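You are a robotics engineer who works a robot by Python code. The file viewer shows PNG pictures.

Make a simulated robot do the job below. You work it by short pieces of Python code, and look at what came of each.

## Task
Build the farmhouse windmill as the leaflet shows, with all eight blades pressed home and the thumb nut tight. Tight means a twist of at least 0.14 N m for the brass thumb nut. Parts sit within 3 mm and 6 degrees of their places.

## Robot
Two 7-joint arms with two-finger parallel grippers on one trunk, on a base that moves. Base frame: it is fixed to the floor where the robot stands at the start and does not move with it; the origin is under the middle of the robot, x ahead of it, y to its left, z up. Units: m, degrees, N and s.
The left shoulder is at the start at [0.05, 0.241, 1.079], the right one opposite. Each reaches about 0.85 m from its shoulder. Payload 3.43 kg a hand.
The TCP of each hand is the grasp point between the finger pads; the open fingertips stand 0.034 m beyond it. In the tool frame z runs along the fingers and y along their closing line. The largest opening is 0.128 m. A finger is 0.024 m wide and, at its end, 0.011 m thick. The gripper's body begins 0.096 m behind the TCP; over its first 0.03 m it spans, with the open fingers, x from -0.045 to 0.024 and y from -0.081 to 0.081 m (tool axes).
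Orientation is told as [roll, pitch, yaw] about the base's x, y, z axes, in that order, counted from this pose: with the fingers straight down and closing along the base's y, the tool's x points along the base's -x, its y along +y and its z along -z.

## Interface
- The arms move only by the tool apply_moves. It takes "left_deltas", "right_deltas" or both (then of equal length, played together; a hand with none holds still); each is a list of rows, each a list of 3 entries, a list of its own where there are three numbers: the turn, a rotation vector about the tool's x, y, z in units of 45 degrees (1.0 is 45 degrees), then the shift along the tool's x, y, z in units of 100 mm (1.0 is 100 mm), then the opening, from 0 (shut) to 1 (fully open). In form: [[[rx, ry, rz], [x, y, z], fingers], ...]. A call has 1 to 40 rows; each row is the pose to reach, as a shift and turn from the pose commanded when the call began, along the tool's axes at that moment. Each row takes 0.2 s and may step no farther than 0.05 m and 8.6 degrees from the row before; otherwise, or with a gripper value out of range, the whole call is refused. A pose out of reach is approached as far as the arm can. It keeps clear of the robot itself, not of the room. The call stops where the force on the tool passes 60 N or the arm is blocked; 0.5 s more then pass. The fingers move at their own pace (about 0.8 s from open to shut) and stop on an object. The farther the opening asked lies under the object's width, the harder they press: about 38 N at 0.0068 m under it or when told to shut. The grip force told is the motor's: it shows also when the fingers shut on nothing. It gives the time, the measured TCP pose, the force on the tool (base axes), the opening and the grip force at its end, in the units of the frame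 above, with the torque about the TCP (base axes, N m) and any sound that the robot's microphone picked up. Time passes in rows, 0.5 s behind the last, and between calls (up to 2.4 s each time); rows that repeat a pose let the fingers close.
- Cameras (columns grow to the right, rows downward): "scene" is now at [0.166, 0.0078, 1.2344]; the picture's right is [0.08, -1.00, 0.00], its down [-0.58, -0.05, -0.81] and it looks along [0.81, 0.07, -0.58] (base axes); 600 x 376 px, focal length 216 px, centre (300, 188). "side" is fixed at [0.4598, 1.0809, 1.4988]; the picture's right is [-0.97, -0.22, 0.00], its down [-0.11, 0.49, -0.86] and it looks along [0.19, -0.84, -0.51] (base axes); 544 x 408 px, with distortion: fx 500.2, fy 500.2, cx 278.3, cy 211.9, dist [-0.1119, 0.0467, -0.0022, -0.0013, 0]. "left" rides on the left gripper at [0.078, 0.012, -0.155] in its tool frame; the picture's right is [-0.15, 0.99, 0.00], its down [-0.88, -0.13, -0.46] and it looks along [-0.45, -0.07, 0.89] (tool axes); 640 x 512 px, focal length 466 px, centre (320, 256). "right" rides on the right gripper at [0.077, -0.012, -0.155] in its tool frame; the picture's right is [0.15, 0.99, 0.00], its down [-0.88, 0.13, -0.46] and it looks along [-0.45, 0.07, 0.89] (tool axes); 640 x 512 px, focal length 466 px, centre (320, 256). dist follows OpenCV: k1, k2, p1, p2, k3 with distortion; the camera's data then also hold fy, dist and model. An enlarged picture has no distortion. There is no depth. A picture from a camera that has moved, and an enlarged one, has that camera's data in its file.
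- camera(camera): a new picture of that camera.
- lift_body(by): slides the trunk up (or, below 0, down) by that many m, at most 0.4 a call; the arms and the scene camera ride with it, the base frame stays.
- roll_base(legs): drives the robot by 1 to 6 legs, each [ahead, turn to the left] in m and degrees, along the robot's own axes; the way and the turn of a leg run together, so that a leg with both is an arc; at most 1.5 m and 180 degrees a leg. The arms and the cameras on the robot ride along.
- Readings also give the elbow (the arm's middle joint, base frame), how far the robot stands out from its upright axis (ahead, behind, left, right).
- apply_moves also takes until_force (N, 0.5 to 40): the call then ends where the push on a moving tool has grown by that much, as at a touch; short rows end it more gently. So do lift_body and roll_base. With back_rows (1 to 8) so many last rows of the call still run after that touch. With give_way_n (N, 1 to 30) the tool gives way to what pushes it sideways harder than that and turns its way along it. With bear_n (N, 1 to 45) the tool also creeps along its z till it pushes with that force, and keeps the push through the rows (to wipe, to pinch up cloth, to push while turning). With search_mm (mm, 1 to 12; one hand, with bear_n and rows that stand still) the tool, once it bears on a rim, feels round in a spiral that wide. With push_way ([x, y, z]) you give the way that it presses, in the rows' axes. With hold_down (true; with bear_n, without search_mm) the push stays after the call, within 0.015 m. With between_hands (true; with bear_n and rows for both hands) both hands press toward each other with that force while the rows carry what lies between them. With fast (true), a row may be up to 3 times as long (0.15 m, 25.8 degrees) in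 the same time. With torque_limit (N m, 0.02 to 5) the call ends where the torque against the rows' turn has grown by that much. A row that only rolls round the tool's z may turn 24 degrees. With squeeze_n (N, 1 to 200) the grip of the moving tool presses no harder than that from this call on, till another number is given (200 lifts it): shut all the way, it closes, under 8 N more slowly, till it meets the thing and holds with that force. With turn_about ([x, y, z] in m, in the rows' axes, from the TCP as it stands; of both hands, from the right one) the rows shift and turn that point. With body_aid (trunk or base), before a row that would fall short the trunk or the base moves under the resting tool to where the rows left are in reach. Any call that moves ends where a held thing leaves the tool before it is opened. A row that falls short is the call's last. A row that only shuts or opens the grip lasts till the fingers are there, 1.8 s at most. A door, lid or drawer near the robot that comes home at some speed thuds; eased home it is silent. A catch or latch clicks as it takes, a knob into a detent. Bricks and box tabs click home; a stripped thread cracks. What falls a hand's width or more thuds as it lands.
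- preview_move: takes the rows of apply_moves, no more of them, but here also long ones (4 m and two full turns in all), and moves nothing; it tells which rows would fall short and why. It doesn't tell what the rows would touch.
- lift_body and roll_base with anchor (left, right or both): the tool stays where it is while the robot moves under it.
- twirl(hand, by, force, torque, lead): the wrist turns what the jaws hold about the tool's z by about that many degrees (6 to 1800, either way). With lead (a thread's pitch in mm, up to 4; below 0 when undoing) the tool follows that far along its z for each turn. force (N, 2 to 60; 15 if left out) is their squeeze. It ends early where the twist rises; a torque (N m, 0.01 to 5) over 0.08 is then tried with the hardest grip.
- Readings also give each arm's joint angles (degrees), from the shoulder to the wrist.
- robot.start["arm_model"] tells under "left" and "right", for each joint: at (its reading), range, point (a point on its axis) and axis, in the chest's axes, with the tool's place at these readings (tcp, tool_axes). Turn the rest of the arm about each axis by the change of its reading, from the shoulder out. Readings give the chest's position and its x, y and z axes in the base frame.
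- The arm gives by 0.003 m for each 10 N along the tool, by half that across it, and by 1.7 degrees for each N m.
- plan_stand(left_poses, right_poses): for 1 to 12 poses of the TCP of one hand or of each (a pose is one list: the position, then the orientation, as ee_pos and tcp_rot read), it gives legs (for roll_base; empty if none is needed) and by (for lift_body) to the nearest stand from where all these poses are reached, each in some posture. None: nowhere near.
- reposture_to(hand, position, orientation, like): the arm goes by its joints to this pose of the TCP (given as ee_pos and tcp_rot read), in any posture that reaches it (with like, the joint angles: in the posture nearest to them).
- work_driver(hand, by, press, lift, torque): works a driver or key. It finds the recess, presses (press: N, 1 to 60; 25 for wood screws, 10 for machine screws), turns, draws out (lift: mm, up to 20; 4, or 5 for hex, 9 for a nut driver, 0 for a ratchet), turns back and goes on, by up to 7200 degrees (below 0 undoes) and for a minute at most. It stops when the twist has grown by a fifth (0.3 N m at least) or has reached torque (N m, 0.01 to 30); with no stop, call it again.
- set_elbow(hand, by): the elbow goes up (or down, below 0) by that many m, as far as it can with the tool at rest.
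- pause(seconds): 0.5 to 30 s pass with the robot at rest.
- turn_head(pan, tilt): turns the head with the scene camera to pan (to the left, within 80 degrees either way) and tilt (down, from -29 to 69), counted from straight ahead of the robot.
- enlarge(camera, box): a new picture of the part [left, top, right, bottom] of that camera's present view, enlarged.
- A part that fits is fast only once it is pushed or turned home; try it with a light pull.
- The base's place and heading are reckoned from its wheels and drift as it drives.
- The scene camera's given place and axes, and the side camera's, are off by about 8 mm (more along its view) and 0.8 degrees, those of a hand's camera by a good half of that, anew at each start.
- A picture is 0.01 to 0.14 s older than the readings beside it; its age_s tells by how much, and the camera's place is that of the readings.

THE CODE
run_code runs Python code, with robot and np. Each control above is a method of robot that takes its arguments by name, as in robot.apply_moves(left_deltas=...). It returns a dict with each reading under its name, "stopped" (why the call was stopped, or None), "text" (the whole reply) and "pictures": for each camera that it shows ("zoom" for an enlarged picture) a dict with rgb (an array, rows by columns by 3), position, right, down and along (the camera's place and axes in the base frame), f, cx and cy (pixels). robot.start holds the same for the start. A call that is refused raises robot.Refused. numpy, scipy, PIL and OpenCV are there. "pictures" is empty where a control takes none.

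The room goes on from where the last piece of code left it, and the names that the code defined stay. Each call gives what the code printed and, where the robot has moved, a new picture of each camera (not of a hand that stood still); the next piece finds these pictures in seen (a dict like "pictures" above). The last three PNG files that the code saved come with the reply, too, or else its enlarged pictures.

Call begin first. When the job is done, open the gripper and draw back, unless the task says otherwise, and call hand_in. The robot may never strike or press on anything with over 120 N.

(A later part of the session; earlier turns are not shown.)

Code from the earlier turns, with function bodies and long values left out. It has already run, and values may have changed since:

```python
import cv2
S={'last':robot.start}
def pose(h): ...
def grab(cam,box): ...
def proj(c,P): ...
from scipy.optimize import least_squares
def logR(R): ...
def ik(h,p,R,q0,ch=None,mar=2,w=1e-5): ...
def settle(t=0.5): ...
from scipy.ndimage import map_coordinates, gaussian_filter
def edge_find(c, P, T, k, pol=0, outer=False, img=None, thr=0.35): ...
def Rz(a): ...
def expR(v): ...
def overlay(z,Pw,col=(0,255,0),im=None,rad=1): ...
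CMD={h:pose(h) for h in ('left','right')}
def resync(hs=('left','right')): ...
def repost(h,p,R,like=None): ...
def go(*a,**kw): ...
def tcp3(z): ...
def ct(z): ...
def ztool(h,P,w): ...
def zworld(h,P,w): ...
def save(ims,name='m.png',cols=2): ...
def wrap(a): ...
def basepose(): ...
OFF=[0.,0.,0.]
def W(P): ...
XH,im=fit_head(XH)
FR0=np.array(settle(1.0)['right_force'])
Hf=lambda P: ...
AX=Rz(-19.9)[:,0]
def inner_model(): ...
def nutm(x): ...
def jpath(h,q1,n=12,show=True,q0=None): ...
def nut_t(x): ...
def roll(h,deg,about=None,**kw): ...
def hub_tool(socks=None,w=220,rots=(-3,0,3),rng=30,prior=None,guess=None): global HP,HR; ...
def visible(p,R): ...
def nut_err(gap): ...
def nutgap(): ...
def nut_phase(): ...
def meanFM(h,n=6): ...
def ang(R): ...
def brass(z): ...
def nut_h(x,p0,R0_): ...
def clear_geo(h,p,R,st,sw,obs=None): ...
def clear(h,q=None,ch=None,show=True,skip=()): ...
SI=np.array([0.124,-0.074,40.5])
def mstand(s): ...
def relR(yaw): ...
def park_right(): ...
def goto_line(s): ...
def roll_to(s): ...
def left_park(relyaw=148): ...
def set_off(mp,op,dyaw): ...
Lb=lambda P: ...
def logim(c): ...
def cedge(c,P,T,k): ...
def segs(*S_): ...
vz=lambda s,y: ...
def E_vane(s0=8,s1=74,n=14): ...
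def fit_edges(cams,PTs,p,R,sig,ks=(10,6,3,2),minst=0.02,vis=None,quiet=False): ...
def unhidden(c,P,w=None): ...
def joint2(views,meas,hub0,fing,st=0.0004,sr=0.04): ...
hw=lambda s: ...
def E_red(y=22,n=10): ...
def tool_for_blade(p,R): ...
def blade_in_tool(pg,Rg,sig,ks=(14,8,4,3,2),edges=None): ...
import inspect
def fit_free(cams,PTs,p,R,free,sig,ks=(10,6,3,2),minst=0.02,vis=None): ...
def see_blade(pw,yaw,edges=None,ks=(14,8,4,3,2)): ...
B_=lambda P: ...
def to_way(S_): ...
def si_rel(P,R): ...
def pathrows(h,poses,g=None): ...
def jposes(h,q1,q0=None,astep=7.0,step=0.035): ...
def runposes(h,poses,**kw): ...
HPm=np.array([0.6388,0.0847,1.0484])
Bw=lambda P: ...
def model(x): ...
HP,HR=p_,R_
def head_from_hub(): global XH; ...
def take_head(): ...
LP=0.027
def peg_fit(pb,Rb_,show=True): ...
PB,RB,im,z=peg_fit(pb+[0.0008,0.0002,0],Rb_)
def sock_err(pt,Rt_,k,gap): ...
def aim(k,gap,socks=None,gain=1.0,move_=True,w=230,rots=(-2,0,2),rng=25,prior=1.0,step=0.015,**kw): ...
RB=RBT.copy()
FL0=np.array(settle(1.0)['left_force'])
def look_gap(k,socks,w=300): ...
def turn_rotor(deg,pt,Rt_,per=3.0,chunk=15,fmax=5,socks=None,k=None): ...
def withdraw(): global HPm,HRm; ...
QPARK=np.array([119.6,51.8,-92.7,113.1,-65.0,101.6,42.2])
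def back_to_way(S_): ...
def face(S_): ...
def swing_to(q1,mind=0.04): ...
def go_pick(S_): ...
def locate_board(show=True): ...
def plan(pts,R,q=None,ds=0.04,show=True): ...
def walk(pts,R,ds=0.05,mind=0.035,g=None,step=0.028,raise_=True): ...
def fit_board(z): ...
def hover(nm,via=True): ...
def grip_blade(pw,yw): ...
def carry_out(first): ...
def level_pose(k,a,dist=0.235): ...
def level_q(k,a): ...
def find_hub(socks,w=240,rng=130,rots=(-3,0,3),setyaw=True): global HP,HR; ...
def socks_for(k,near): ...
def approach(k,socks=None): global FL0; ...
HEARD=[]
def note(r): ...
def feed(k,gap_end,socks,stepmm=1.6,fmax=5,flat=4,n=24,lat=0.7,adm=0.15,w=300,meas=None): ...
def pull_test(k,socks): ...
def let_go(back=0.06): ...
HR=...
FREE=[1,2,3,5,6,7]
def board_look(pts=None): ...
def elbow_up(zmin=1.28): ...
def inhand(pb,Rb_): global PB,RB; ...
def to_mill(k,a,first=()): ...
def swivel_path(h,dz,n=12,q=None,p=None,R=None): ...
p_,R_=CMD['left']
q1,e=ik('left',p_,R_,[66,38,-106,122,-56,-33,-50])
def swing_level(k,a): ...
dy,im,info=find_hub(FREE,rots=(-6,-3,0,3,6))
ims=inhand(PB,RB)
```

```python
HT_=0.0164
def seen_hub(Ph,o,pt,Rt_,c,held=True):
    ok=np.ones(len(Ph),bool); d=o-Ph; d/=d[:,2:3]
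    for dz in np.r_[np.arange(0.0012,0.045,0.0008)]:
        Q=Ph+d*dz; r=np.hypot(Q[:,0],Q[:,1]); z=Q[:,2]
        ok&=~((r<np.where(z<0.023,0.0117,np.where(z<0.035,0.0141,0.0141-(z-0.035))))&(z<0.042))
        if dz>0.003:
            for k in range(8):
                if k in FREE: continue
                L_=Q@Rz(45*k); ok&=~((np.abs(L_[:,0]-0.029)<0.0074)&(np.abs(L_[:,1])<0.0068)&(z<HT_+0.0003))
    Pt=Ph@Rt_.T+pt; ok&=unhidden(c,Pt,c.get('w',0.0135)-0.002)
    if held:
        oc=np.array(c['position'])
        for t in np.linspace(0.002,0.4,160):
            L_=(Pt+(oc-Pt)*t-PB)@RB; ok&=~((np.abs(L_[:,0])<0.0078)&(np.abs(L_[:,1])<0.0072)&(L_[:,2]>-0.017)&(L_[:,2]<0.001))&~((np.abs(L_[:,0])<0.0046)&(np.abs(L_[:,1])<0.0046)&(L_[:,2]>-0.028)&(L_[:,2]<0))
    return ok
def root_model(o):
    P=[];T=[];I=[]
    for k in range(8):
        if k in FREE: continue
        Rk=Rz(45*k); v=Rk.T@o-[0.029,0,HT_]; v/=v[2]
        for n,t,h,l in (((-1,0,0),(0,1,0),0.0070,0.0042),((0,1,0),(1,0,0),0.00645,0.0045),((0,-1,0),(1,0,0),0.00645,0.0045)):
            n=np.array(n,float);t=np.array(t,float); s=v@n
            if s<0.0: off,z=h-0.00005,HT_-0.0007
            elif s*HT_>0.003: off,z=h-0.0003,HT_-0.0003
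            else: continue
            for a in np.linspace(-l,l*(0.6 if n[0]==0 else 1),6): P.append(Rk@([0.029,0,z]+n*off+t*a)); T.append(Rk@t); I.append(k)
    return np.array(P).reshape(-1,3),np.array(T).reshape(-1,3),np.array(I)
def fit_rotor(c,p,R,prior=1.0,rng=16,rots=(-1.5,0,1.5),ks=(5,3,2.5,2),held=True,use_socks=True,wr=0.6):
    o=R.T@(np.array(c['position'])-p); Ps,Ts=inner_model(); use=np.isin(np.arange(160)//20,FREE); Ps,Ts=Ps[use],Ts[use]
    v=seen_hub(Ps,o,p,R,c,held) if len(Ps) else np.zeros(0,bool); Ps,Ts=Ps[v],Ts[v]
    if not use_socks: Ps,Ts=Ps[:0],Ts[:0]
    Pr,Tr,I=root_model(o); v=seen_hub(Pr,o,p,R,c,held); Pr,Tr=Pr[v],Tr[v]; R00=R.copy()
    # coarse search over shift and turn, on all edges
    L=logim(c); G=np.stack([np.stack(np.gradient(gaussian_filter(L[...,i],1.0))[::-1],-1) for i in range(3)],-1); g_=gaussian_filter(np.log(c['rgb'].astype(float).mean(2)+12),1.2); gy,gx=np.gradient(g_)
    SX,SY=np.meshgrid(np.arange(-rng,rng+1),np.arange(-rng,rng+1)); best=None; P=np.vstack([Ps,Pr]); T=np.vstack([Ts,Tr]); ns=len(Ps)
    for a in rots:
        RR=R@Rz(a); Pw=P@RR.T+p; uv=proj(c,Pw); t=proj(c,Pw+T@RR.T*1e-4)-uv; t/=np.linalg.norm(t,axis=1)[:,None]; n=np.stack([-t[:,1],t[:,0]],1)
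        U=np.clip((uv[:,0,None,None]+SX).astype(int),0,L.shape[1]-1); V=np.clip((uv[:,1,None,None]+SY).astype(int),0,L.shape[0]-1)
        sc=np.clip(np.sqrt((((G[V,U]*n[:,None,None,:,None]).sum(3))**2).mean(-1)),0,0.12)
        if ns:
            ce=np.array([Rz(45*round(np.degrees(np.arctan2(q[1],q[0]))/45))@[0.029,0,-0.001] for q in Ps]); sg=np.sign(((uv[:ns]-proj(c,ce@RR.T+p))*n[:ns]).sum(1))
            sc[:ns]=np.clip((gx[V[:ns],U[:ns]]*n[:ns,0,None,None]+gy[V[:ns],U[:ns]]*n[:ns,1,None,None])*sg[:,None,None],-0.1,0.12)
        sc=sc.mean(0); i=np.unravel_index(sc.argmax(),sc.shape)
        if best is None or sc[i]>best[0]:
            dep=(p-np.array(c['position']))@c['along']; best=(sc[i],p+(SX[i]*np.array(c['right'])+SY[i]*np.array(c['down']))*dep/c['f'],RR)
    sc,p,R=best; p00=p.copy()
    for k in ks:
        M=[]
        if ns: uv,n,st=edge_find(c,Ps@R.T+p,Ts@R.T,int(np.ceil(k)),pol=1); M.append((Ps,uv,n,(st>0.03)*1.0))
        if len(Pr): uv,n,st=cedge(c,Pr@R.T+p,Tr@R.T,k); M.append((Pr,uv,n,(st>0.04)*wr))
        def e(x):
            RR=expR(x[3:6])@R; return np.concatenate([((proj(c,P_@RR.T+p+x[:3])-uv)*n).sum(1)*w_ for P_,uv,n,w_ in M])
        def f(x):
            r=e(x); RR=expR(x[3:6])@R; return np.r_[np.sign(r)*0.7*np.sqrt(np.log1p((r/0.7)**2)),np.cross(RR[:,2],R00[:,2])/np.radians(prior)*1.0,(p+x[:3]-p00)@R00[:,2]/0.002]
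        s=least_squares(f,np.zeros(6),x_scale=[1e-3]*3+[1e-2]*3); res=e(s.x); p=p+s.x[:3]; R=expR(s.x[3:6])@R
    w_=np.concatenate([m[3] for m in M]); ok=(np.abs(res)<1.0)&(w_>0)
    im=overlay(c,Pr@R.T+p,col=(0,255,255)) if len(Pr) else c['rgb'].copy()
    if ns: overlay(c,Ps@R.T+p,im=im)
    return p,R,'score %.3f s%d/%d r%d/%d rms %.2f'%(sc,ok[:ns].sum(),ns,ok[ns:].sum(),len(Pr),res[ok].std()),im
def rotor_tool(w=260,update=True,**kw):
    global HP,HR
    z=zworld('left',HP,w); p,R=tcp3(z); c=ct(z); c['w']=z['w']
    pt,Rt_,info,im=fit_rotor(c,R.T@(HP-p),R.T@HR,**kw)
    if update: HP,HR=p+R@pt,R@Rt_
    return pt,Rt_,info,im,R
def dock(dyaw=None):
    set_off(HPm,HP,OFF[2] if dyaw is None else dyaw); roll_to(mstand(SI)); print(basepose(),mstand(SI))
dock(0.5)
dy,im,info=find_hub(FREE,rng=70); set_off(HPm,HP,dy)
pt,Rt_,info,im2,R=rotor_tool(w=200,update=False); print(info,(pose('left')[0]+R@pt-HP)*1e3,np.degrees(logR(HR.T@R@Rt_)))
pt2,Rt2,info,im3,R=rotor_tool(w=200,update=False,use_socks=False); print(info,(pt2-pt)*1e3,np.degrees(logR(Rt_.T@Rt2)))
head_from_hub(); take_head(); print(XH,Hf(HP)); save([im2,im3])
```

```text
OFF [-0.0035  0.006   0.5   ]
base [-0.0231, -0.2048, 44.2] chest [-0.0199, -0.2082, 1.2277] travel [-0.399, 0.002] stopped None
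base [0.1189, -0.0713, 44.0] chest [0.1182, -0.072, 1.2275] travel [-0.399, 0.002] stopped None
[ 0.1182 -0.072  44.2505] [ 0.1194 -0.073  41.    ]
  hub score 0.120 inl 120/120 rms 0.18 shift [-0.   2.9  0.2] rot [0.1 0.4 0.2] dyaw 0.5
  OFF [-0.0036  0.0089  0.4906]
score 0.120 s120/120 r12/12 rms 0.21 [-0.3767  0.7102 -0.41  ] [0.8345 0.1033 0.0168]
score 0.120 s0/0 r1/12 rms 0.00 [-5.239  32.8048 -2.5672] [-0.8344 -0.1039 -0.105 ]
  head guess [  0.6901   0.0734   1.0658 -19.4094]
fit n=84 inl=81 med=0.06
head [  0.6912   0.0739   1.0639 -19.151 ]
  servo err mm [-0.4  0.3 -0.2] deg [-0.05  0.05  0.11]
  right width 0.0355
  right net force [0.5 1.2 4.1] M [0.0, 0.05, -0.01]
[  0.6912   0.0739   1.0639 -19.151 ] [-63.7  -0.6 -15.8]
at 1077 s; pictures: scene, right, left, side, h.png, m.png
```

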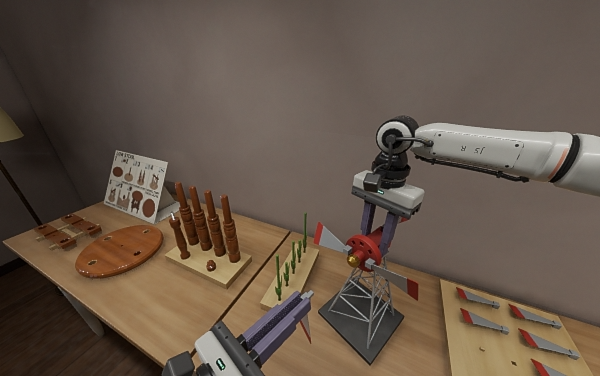

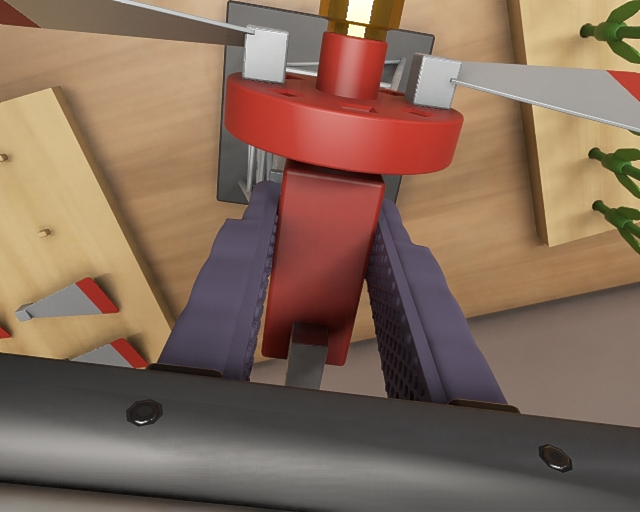

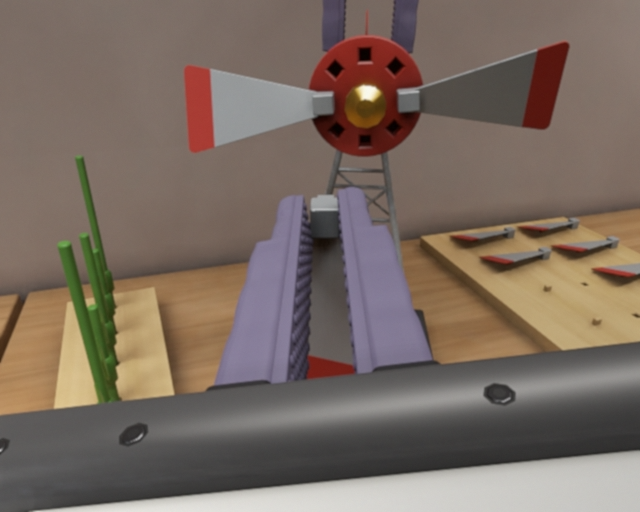

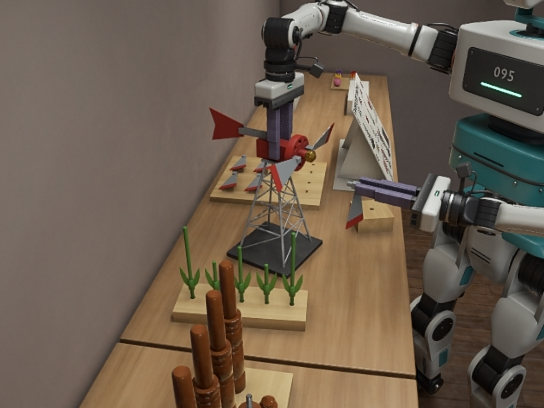

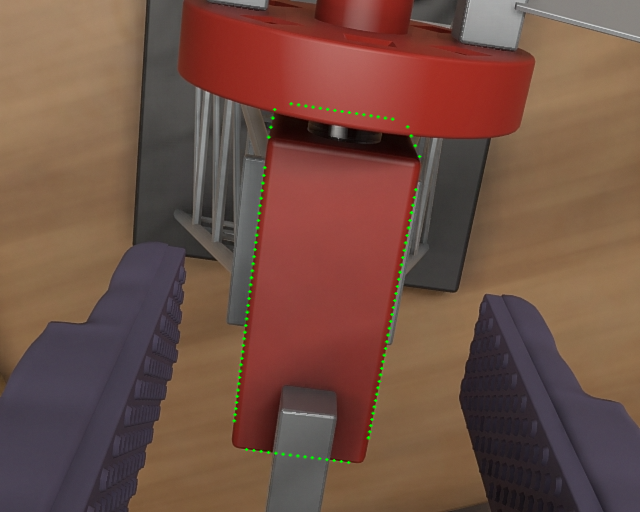

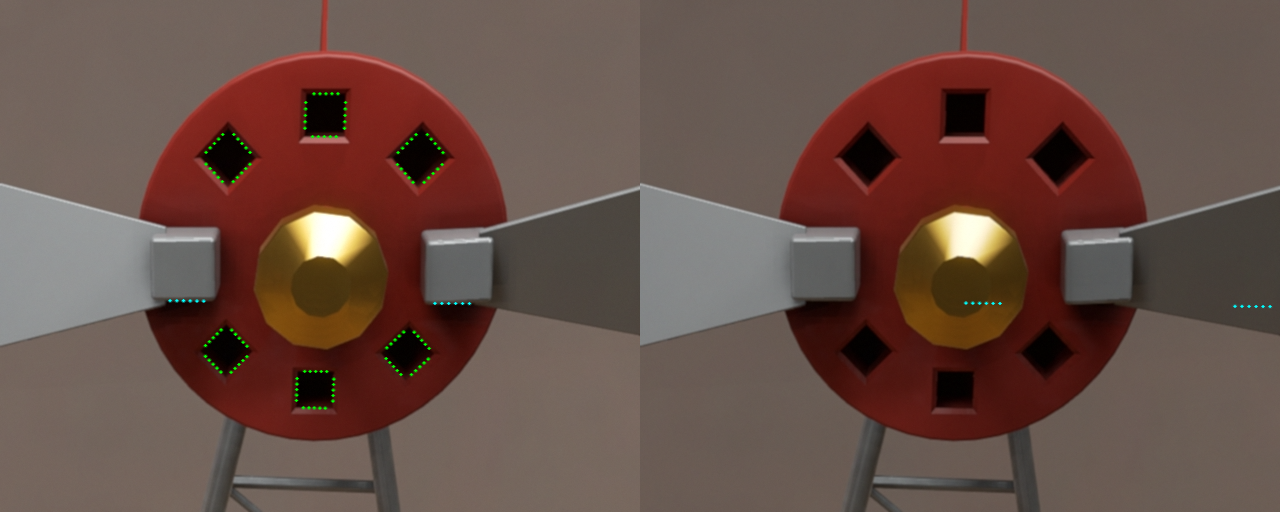

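```python
def root_model(o):
    P=[];T=[];I=[]
    for k in range(8):
        Rk=Rz(45*k); v=Rk.T@o-[0.029,0,HT_]; v/=v[2]
        for a in ([18.5,20.5,22.5,24.5,26.5]+([-9,-3,3,9] if k in FREE else [])):
            Ra=Rz(45*k+a); u=Ra.T@o-[0.0405,0,0]
            if u[0]/u[2]<-0.02: P.append(Ra@[0.0404,0,-0.0008]); T.append(Ra[:,1]); I.append(-1)
        if k in FREE: continue
        for n,t,h,l in (((-1,0,0),(0,1,0),0.0070,0.0042),((1,0,0),(0,1,0),0.0070,0.0042),((0,1,0),(1,0,0),0.00645,0.0045),((0,-1,0),(1,0,0),0.00645,0.0045)):
            n=np.array(n,float);t=np.array(t,float); s=v@n
            if s<0.0: E=[(h-0.00005,HT_-0.0007)]
            elif n[0]>0: E=[]
            else: E=[(h,0.0008)]+([(h-0.0003,HT_-0.0003)] if s*HT_>0.002 else [])
            for off,z in E:
                for a in np.linspace(-l,l*(0.55 if n[0]==0 else 1),5): P.append(Rk@([0.029,0,z]+n*off+t*a)); T.append(Rk@t); I.append(k)
    return np.array(P).reshape(-1,3),np.array(T).reshape(-1,3),np.array(I)
src=inspect.getsource(fit_rotor).replace("(p+x[:3]-p00)@R00[:,2]/0.002]","(p+x[:3]-p00)/0.002]"); exec(src); FIT_ROTOR_SRC=src
def aim(k,gap,move_=True,step=0.015,cmp=False,rng=25,rots=(-2,0,2),**kw):
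    pt,Rt_,info,im,R=rotor_tool(rng=rng,rots=rots,**kw)
    dp,dR,e,er=sock_err(pt,Rt_,k,gap); print('  hub',info,'ang %.1f'%ang(HR),'| peg radial,tang,gap',(e*1e3).round(2),'rot',er.round(2))
    if cmp:
        p2,R2_,info,im2,_=rotor_tool(update=False,use_socks=False,**kw); e2=sock_err(p2,R2_,k,gap); print('     roots only',info,(e2[2]*1e3).round(2),e2[3].round(2))
    if move_:
        p0,R0_=CMD['left']; go('left',p0+R0_@dp,R0_@expR(logR(dR)),k=0,step=step,astep=4,hold=1); settle()
    return e,er,im
def approach(k,cmp=False):
    global FL0
    inhand(PB,RB)
    aim(k,0.058,prior=1.5,step=0.025,w=200,cmp=cmp); FL0=np.array(settle(1.2)['left_force'])
    e,er,im1=aim(k,0.030,prior=1.5,w=230,cmp=cmp); inhand(PB,RB)
    aim(k,0.012,w=260,step=0.008,cmp=cmp)
    aim(k,0.005,w=280,step=0.004,cmp=cmp)
    e,er,im2=aim(k,0.005,w=280,move_=False,cmp=cmp)
    z=ztool('left',PB+[0,0,0.03],107); zd=grab('side',[270,115,350,195]); print('  F',(np.array(S['last']['left_force'])-FL0).round(1),S['last']['left_joint angles'])
    save([im1,im2,z['rgb'],cv2.resize(zd['rgb'],(640,512))])
approach(6,cmp=True)
```

```text
in hand n 42/57 inl 40 med 0.26 [-1.08 -0.04 29.89] rot [-1.8 -0.3 -1.5] tip [-1.21  0.8  56.88] w 0.0135
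  hub score 0.111 s119/120 r84/86 rms 0.34 ang -88.3 | peg radial,tang,gap [ -1.19 -18.48 128.38] rot [-3.09 -0.74 -0.27]
     roots only score 0.109 s0/0 r81/83 rms 0.32 [ -1.18 -18.89 127.08] [-2.9  -0.83 -0.23]
  hub score 0.106 s119/120 r87/90 rms 0.34 ang -87.1 | peg radial,tang,gap [ 0.23 -1.08 56.9 ] rot [ 0.37  0.01 -1.31]
     roots only score 0.101 s0/0 r86/91 rms 0.31 [ 0.27 -2.49 55.76] [ 0.62 -0.11 -3.2 ]
  in hand n 47/57 inl 45 med 0.24 [-1.07 -0.05 29.89] rot [-1.8 -0.2 -1.5] tip [-1.17  0.8  56.88] w 0.0135
  hub score 0.110 s117/118 r79/83 rms 0.33 ang -85.2 | peg radial,tang,gap [-0.34  0.25 32.21] rot [ 0.01  0.1  -1.73]
     roots only score 0.104 s0/0 r75/81 rms 0.33 [-0.23  0.11 31.39] [ 0.16 -0.17 -1.66]
  hub score 0.111 s102/102 r77/81 rms 0.33 ang -85.4 | peg radial,tang,gap [-0.44 -0.16 11.83] rot [-0.07 -0.04  0.05]
     roots only score 0.102 s0/0 r77/81 rms 0.32 [-0.23  0.94 11.13] [-0.01 -0.33  2.21]
  hub score 0.110 s96/99 r76/82 rms 0.34 ang -87.8 | peg radial,tang,gap [-0.03  1.28  4.43] rot [-0.15  0.    2.4 ]
     roots only score 0.103 s0/0 r80/86 rms 0.37 [0.17 1.31 3.75] [-0.48 -0.22  2.38]
  F [-0.3 -0.9  0. ] [72.9, 14.4, -111.4, 101.1, -51.8, -38.6, -42.2]
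at 1086 s; pictures: scene, left, side, m.png
```

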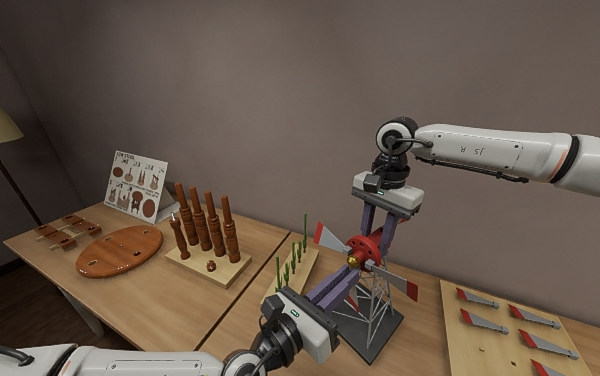

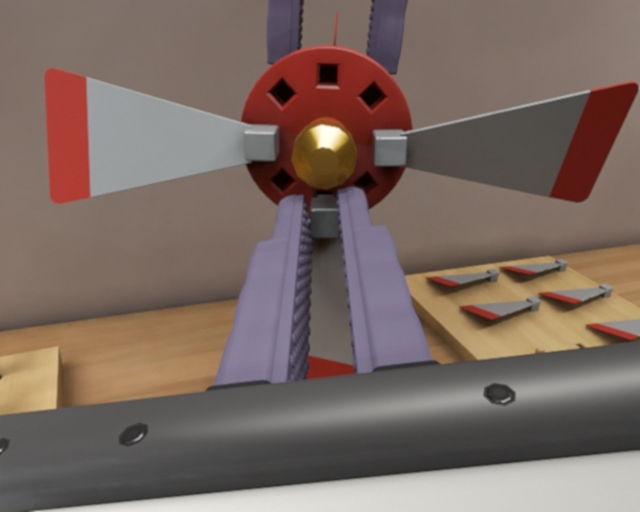

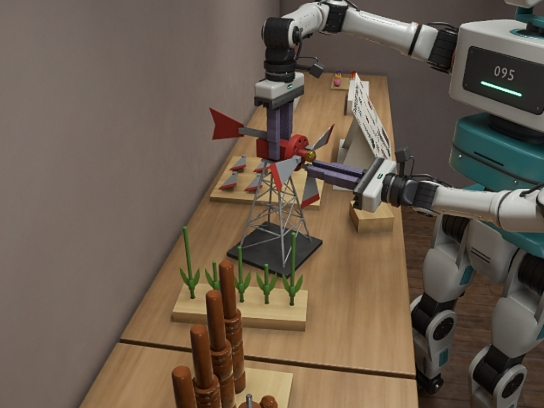

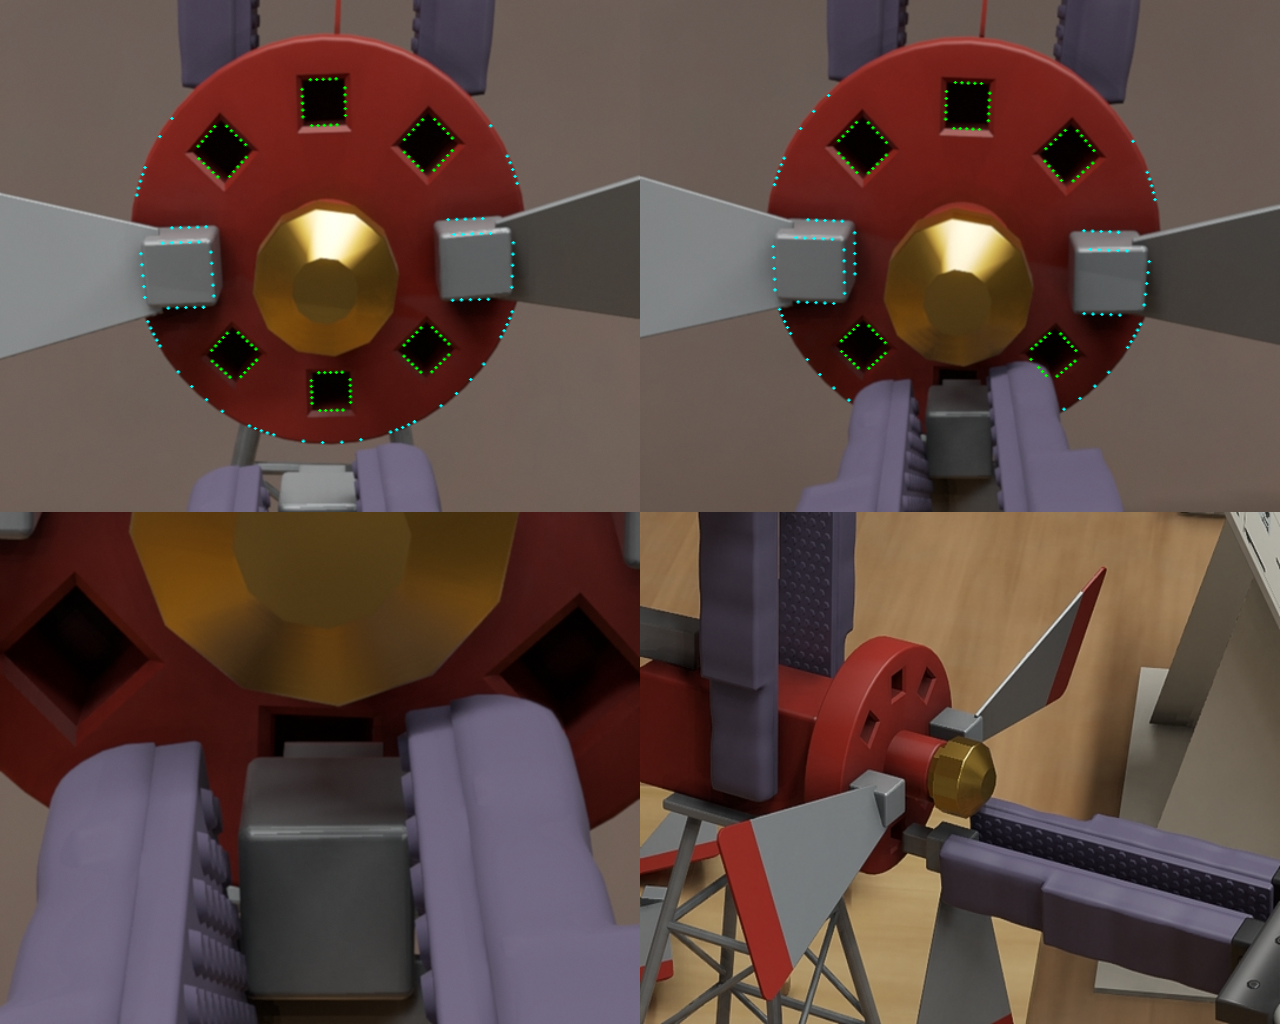

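```python
def watch(n=10,dt=0.7,w=280):
    out=[]
    for i in range(n):
        r=settle(dt); pt,Rt_,info,im,R=rotor_tool(w=w,rots=(-3,-1.5,0,1.5,3)); out.append((r['time'],round(ang(HR),1)))
    print(out)
watch(16)
```

```text
[(1086.7, np.float64(-84.8)), (1087.4, np.float64(-87.5)), (1088.1, np.float64(-84.7)), (1088.9, np.float64(-87.5)), (1089.6, np.float64(-84.9)), (1090.3, np.float64(-87.6)), (1091.1, np.float64(-84.7)), (1091.8, np.float64(-87.3)), (1092.5, np.float64(-84.8)), (1093.2, np.float64(-87.4)), (1094.0, np.float64(-84.5)), (1094.7, np.float64(-87.1)), (1095.4, np.float64(-84.3)), (1096.2, np.float64(-87.3)), (1096.9, np.float64(-84.4)), (1097.6, np.float64(-87.0))]
at 1098 s; pictures: scene, side, 1574_zoom.png, 1576_zoom.png, 1578_zoom.png
```

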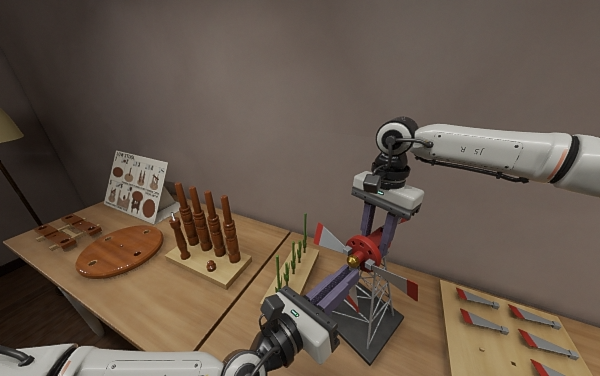

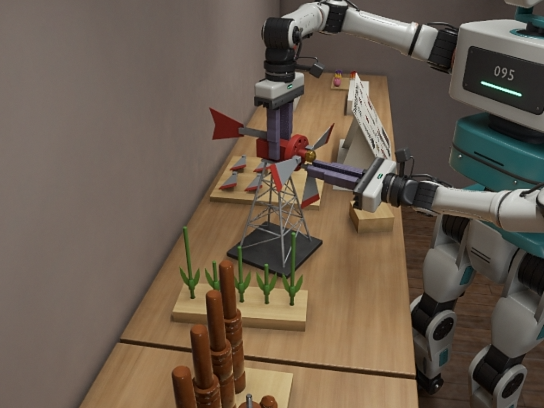

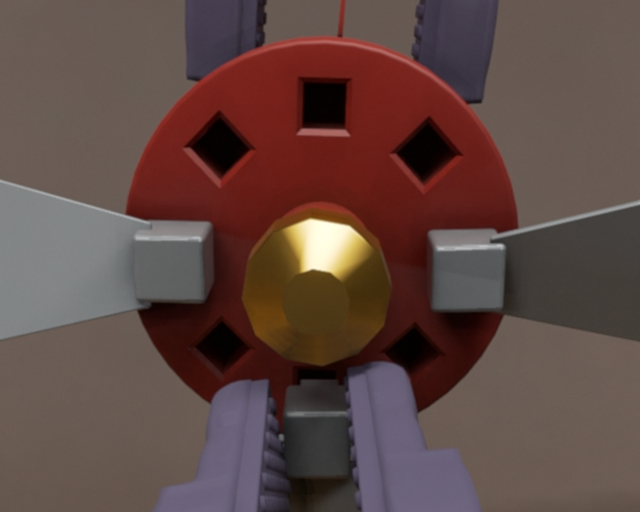

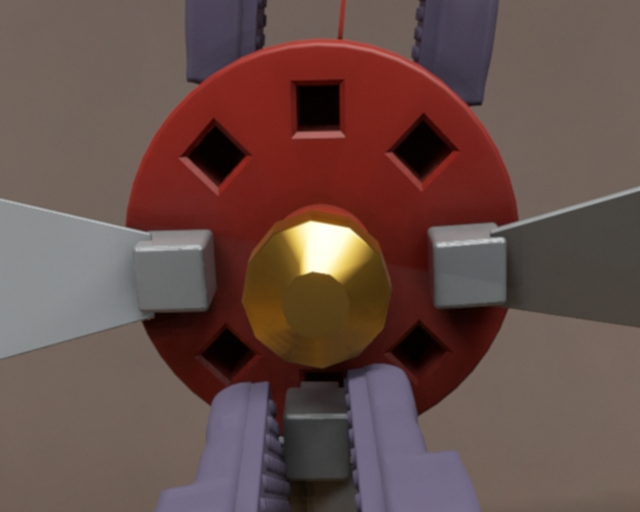

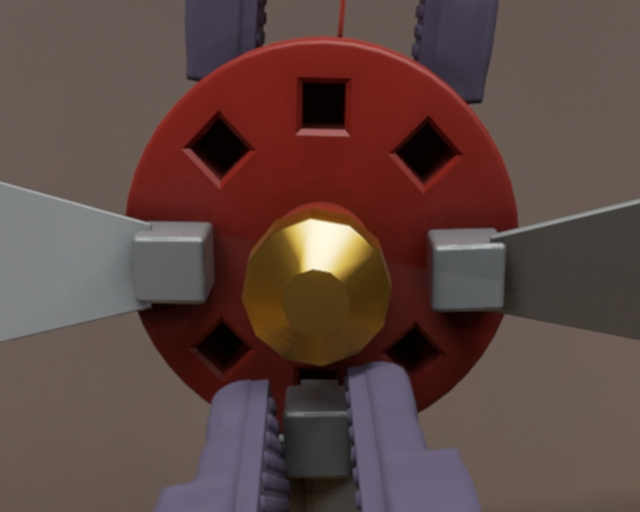

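```python
def mean_angle(n=8,w=280):
    A=[]
    for i in range(n):
        settle(0.5+0.03*(i%3)); rotor_tool(w=w,rots=(-3,-1.5,0,1.5,3)); A.append(ang(HR))
    A=np.array(A); A=A[0]+np.array([wrap(a-A[0]) for a in A]); print('  angles',A.round(1)); return (A.max()+A.min())/4+A.mean()/2,np.ptp(A)
def feed(k,gap_end,am=None,stepmm=1.6,fmax=5,flat=4,n=26,lat=0.7,adm=0.15,w=280):
    """advance with a look at each step; before the mouth steer by sight (at the mean angle am), inside by feel"""
    for i in range(n):
        r=note(settle(0.5)); F=np.array(r['left_force'])-FL0; Fr=np.array(r['right_force'])-FR0
        pt,Rt_,info,im,R=rotor_tool(w=w,rots=(-3,-1.5,0,1.5,3))
        dp,dR,e,er=sock_err(pt,Rt_,k,0); Ft=R.T@F; nrm=-Rt_[:,2]
        print('  peg',(e*1e3).round(1),'rot',er.round(1),'ang %.1f'%ang(HR),'F tool',Ft.round(1),'R ax %.1f'%(Fr@AX),'w',r['left_gripper_width'],info[11:])
        if e[2]<=gap_end+0.0004 or -Ft[2]>fmax or np.hypot(Ft[0],Ft[1])>flat: break
        if am is not None and e[2]>0.0003: Rt_=Rt_@Rz(wrap(am-ang(HR))); dp,dR,e,er=sock_err(pt,Rt_,k,0)
        dl=-(Rt_@Rz(45*k))@(e*[1,1,0]); adv=min(stepmm*1e-3,e[2]-gap_end); dRr=np.eye(3)
        if e[2]<-0.0015:
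            fl=Ft*[1,1,0]; nl=np.linalg.norm(fl); dl=fl/max(nl,1e-6)*min(max(0,nl-0.8)*adm,0.6)*1e-3
        else:
            if e[2]>0 and np.linalg.norm(dl)>0.0006: adv=np.clip(e[2]-0.0022,-0.0005,adv)
            if e[2]>0.002 and np.abs(er).max()>0.6: dRr=expR(logR(dR)*0.8); tip=PB+RB@[0,0,-LP]; dl=dl+(tip-dRr@tip)/lat
            dl=dl*lat
        p0,R0_=CMD['left']; r=go('left',p0+R0_@(dl+nrm*adv),R0_@dRr,k=0,hold=1)
        if 'heard' in r['text']: HEARD.append([l for l in r['text'].split('\n') if 'heard' in l][0])
    return e,Ft,im
am,pp=mean_angle(); print(am,pp); HEARD.clear()
e,Ft,im=feed(6,-0.0135,am=am); print(HEARD)
zd=grab('side',[280,130,330,180]); save([im,cv2.resize(zd['rgb'],(640,512))])
```

```text
angles [-85.  -86.6 -84.3 -86.8 -84.7 -86.7 -84.8 -86.2]
-85.6011983836715 2.4250976981560086
  peg [-0.  -0.7  4.5] rot [-0.1 -0.  -1. ] ang -84.4 F tool [0.3 1.2 0.2] R ax -0.2 w 0.0135  s98/99 r75/82 rms 0.33
  peg [-0.1  0.1  3.4] rot [-0.1  0.   0.3] ang -85.7 F tool [0.2 0.1 0.4] R ax -0.9 w 0.0135  s100/100 r76/81 rms 0.35
  peg [ 0.8 -0.   1.6] rot [-0.2  0.  -1. ] ang -84.4 F tool [-0.1  0.3 -1.1] R ax 0.5 w 0.0135  s98/99 r77/82 rms 0.34
  peg [-0.4 -0.4  2.5] rot [-0.1  0.  -0.5] ang -84.9 F tool [-0.1  1.6 -0.4] R ax -0.6 w 0.0135  s99/100 r76/81 rms 0.34
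  peg [-0.6 -1.   0.7] rot [-0.1  0.  -0.7] ang -84.7 F tool [-0.3  0.8  0.1] R ax -0.3 w 0.0135  s97/97 r75/81 rms 0.34
  peg [ 0.6 -0.6  1.2] rot [-0.3  0.1 -0. ] ang -85.4 F tool [-0.5  0.5  0.6] R ax -0.4 w 0.0135  s100/100 r82/86 rms 0.36
  peg [ 0.3 -0.2  1.8] rot [-0.2  0.1  0.3] ang -85.7 F tool [-0.7  0.7 -0.6] R ax -0.9 w 0.0135  s98/98 r77/82 rms 0.37
  peg [ 0.1 -0.2  0.1] rot [-0.   0.  -1.2] ang -84.2 F tool [ 0.3  0.5 -1.1] R ax 0.3 w 0.0135  s96/98 r75/82 rms 0.34
  peg [-0.1 -0.1 -0.8] rot [-0.1 -0.1  0.4] ang -85.9 F tool [-0.1 -0.1  0.1] R ax -0.2 w 0.0135  s97/100 r77/81 rms 0.38
  peg [-0.  -0.1 -2.3] rot [-0.2  0.1 -0.7] ang -84.8 F tool [ 2.3 -0.4  0.3] R ax -0.5 w 0.0135  s94/97 r78/82 rms 0.36
  peg [-0.1 -0.  -3.8] rot [-0.1 -0.1 -0.4] ang -85.0 F tool [ 0.4  1.1 -0.3] R ax 0.4 w 0.0135  s89/94 r76/81 rms 0.35
  peg [ 0.  -0.  -5.3] rot [-0.  -0.  -0.3] ang -85.1 F tool [ 1.6  2.2 -0.8] R ax -1.5 w 0.0135  s88/93 r76/82 rms 0.35
  peg [-0.1  0.2 -7.1] rot [-0.2 -0.1 -0.3] ang -85.2 F tool [ 0.9  0.8 -0.2] R ax -0.1 w 0.0135  s89/95 r83/87 rms 0.37
  peg [ 0.   0.2 -8.2] rot [-0.1 -0.  -0.3] ang -85.2 F tool [2.4 0.5 0.1] R ax 0.4 w 0.0135  s87/94 r77/82 rms 0.36
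  | heard: snap
  peg [ -0.4   0.1 -10. ] rot [ 0.1 -0.3 -0.3] ang -85.1 F tool [ 3.3  0.4 -0.4] R ax -0.3 w 0.0135  s84/90 r82/87 rms 0.39
  peg [ -0.2   0.  -10.2] rot [-0.  -0.7 -0.3] ang -85.2 F tool [ 3.   1.2 -5.8] R ax 1.6 w 0.0135  s86/90 r80/87 rms 0.36
['heard: snap']
at 1123 s; pictures: scene, left, side, m.png
```

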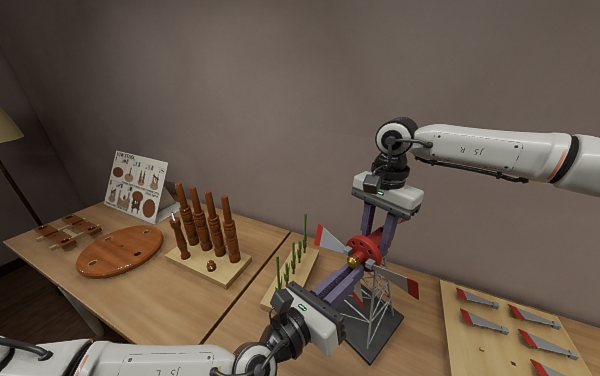

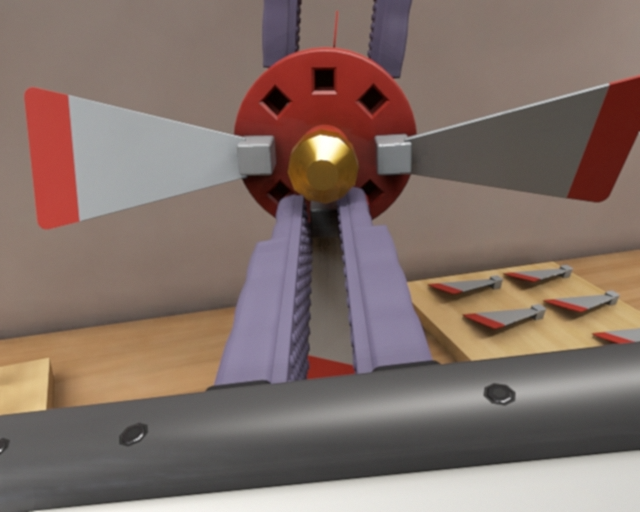

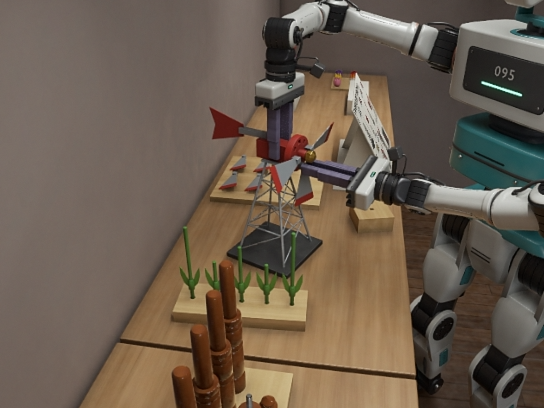

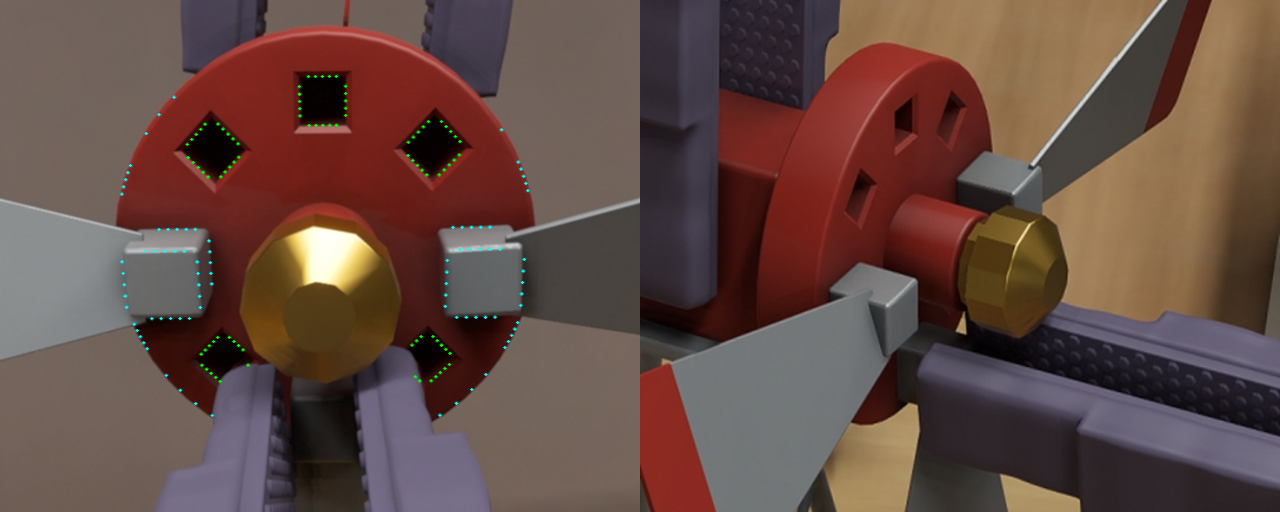

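```python
def look_gap(k,socks=None,w=280):
    r=note(settle(0.8)); F=np.array(r['left_force'])-FL0
    pt,Rt_,info,im,R=rotor_tool(w=w); dp,dR,e,er=sock_err(pt,Rt_,k,0); Ft=R.T@F
    print('  peg',(e*1e3).round(1),'rot',er.round(1),'ang %.1f'%ang(HR),'F tool',Ft.round(1),'hub',Hf(HP),info[11:]); return e,Ft,pt,Rt_,im
def ease_side(k,it=3):
    for i in range(it):
        e,Ft,pt,Rt_,im=look_gap(k); fl=Ft*[1,1,0]
        if np.linalg.norm(fl)<1.3: break
        p0,R0_=CMD['left']; go('left',p0+R0_@np.clip(fl*0.25e-3,-0.0008,0.0008),R0_,k=0,hold=1)
    return e,Ft,pt,Rt_,im
e,Ft,pt,Rt_,im=pull_test(6,None)
d=-90-ang(HR); turn_rotor(d,pt,Rt_); HR=HR@Rz(d); ease_side(6)
let_go(); FREE.remove(6)
am,pp=mean_angle(6,w=230) if True else None
pt,Rt_,info,im,R=rotor_tool(w=230,held=False); print(info)
zd=grab('side',[250,110,350,210]); save([im,cv2.resize(zd['rgb'],(640,512))])
```

```text
peg [ -0.2   0.1 -10.1] rot [-0.  -0.7 -0.3] ang -85.1 F tool [ 2.2 -0.7  1.2] hub [-63.5  -0.2 -16.2]  s84/90 r80/85 rms 0.36
  peg [ -0.4   0.1 -10. ] rot [ 0.1 -0.4 -0.3] ang -85.2 F tool [2.4 1.2 1.4] hub [-63.9  -0.2 -16.2]  s85/91 r81/86 rms 0.38
  peg [ -0.5   0.1 -10. ] rot [-0.  -0.2 -0.3] ang -85.1 F tool [2.7 1.  2.5] hub [-65.    0.1 -16.1]  s83/90 r80/86 rms 0.37
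  holds: True
  peg [ -0.5   0.1 -10. ] rot [ 0.1 -0.2 -0.3] ang -85.3 F tool [ 2.3  2.2 -0.7] hub [-64.8  -0.2 -15.9]  s83/90 r83/87 rms 0.37
  turned -4.7 F [-0.6 -1.5  4.1] M [-0.01, -0.12, -0.07] q [  73.   12. -111.   97.  -53.  -38.  -44.]
  peg [ -0.5   0.1 -10.1] rot [ 0.  -0.2 -0.3] ang -89.7 F tool [0.8 0.  0.3] hub [-63.9  -0.6 -16.2]  s85/89 r81/87 rms 0.38
  angles [-89.9 -91.3 -90.8 -89.9 -91.4 -90.9]
score 0.105 s99/100 r89/99 rms 0.38
at 1138 s; pictures: scene, left, side, m.png
```

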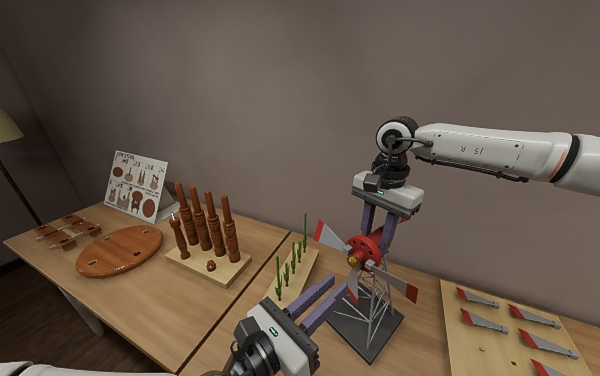

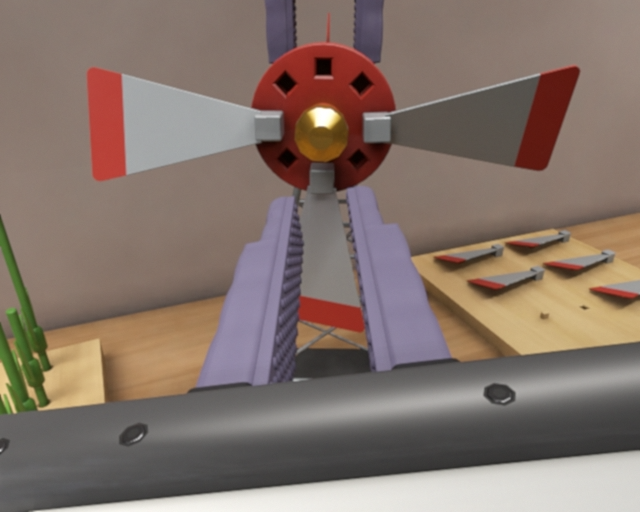

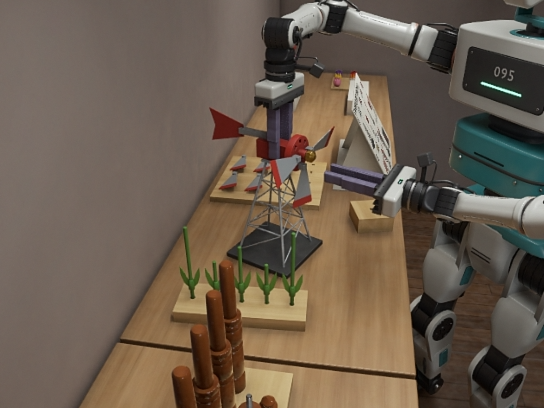

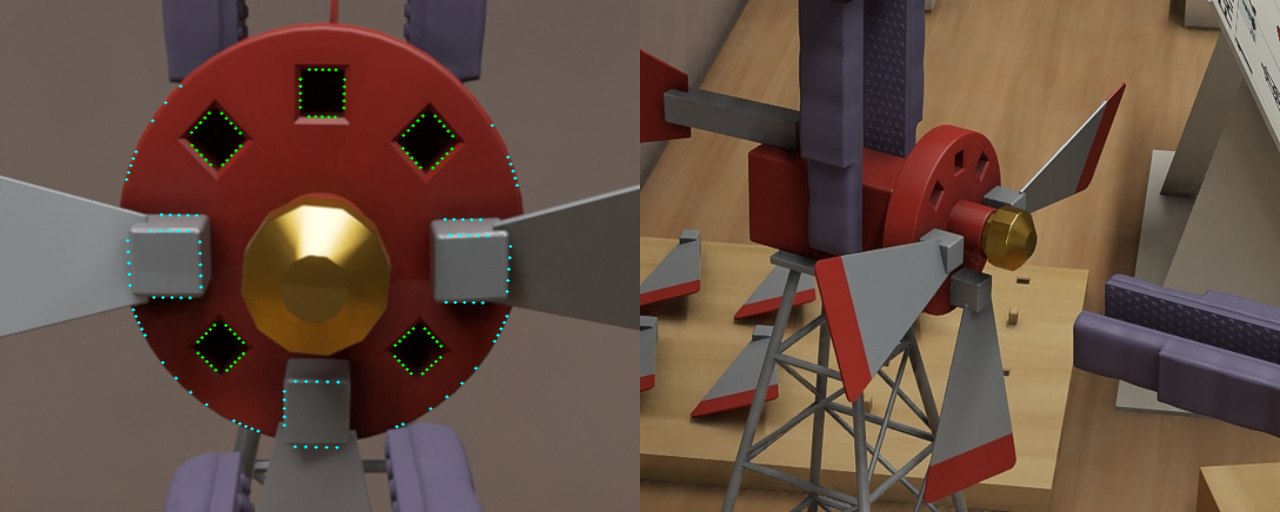

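```python
withdraw(); OFF_SI=list(OFF); print(HPm,np.round(OFF_SI,4))
SPK=[0.175,-0.40,-56]
go_pick(SPK)
OFF[1]-=0.006; OFF[2]-=0.6
im=board_look([W([0.68,-0.56,1.13]),W([0.75,-0.49,1.03]),W([0.80,-0.43,0.98])]); save([im],'m.png',1)
```

```text
[0.6365 0.0862 1.0487] [-0.0036  0.0089  0.4906]
  back -0.141 in 0.273
base [0.0145, -0.1733, 44.3] chest [0.0157, -0.1735, 1.2276] travel [-0.398, 0.003] stopped None
  swing clearance 0.117
  q [ 145.   46. -124.  113.  -54.   86.   33.] elbow [-0.1667, 0.285, 1.4092] w 0.0213
base [0.0144, -0.1762, -52.4] chest [0.0156, -0.1737, 1.2281] travel [-0.399, 0.002] stopped None
base [0.0151, -0.1756, -54.5] chest [0.0156, -0.1737, 1.2281] travel [-0.399, 0.002] stopped None
base [0.1721, -0.3994, -54.1] chest [0.174, -0.3956, 1.2269] travel [-0.399, 0.002] stopped None
[  0.174   -0.3956 -54.2325] [  0.1731  -0.3956 -55.5094]
  clear {}
  at [ 0.676 -0.557  1.13 ] [ 138.   57. -126.  105.  -65.   91.   19.] elbow [ 0.68 -0.25  1.36] clear 0.175
  at [ 0.746 -0.487  1.03 ] [ 125.   75. -123.  106.  -82.   88.    8.] elbow [ 0.69 -0.19  1.27] clear 0.136
  at [ 0.796 -0.427  0.98 ] [ 120.   84. -125.  101.  -88.   85.   -6.] elbow [ 0.67 -0.16  1.24] clear 0.131
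   R4 [ 23.  -11.6] [ 7. 10.] False
   R3 [ 2.8 -4.3] [25. 52.] False
   R2 [ 2.6 -4.4] [25. 55.] True
   L3 [15.1 -7.7] [18. 35.] False
   L4 [ 5.2 -3.9] [24. 47.] False
  OFF [0.001  0.0164 2.0906]
  OFF [0.0016 0.0167 2.0647]
  board n 110/140 inl 108 med 0.26
  OFF [0.0016 0.0167 2.0697]
  board n 110/140 inl 108 med 0.26
at 1174 s; pictures: scene, right, left, side, m.png
```

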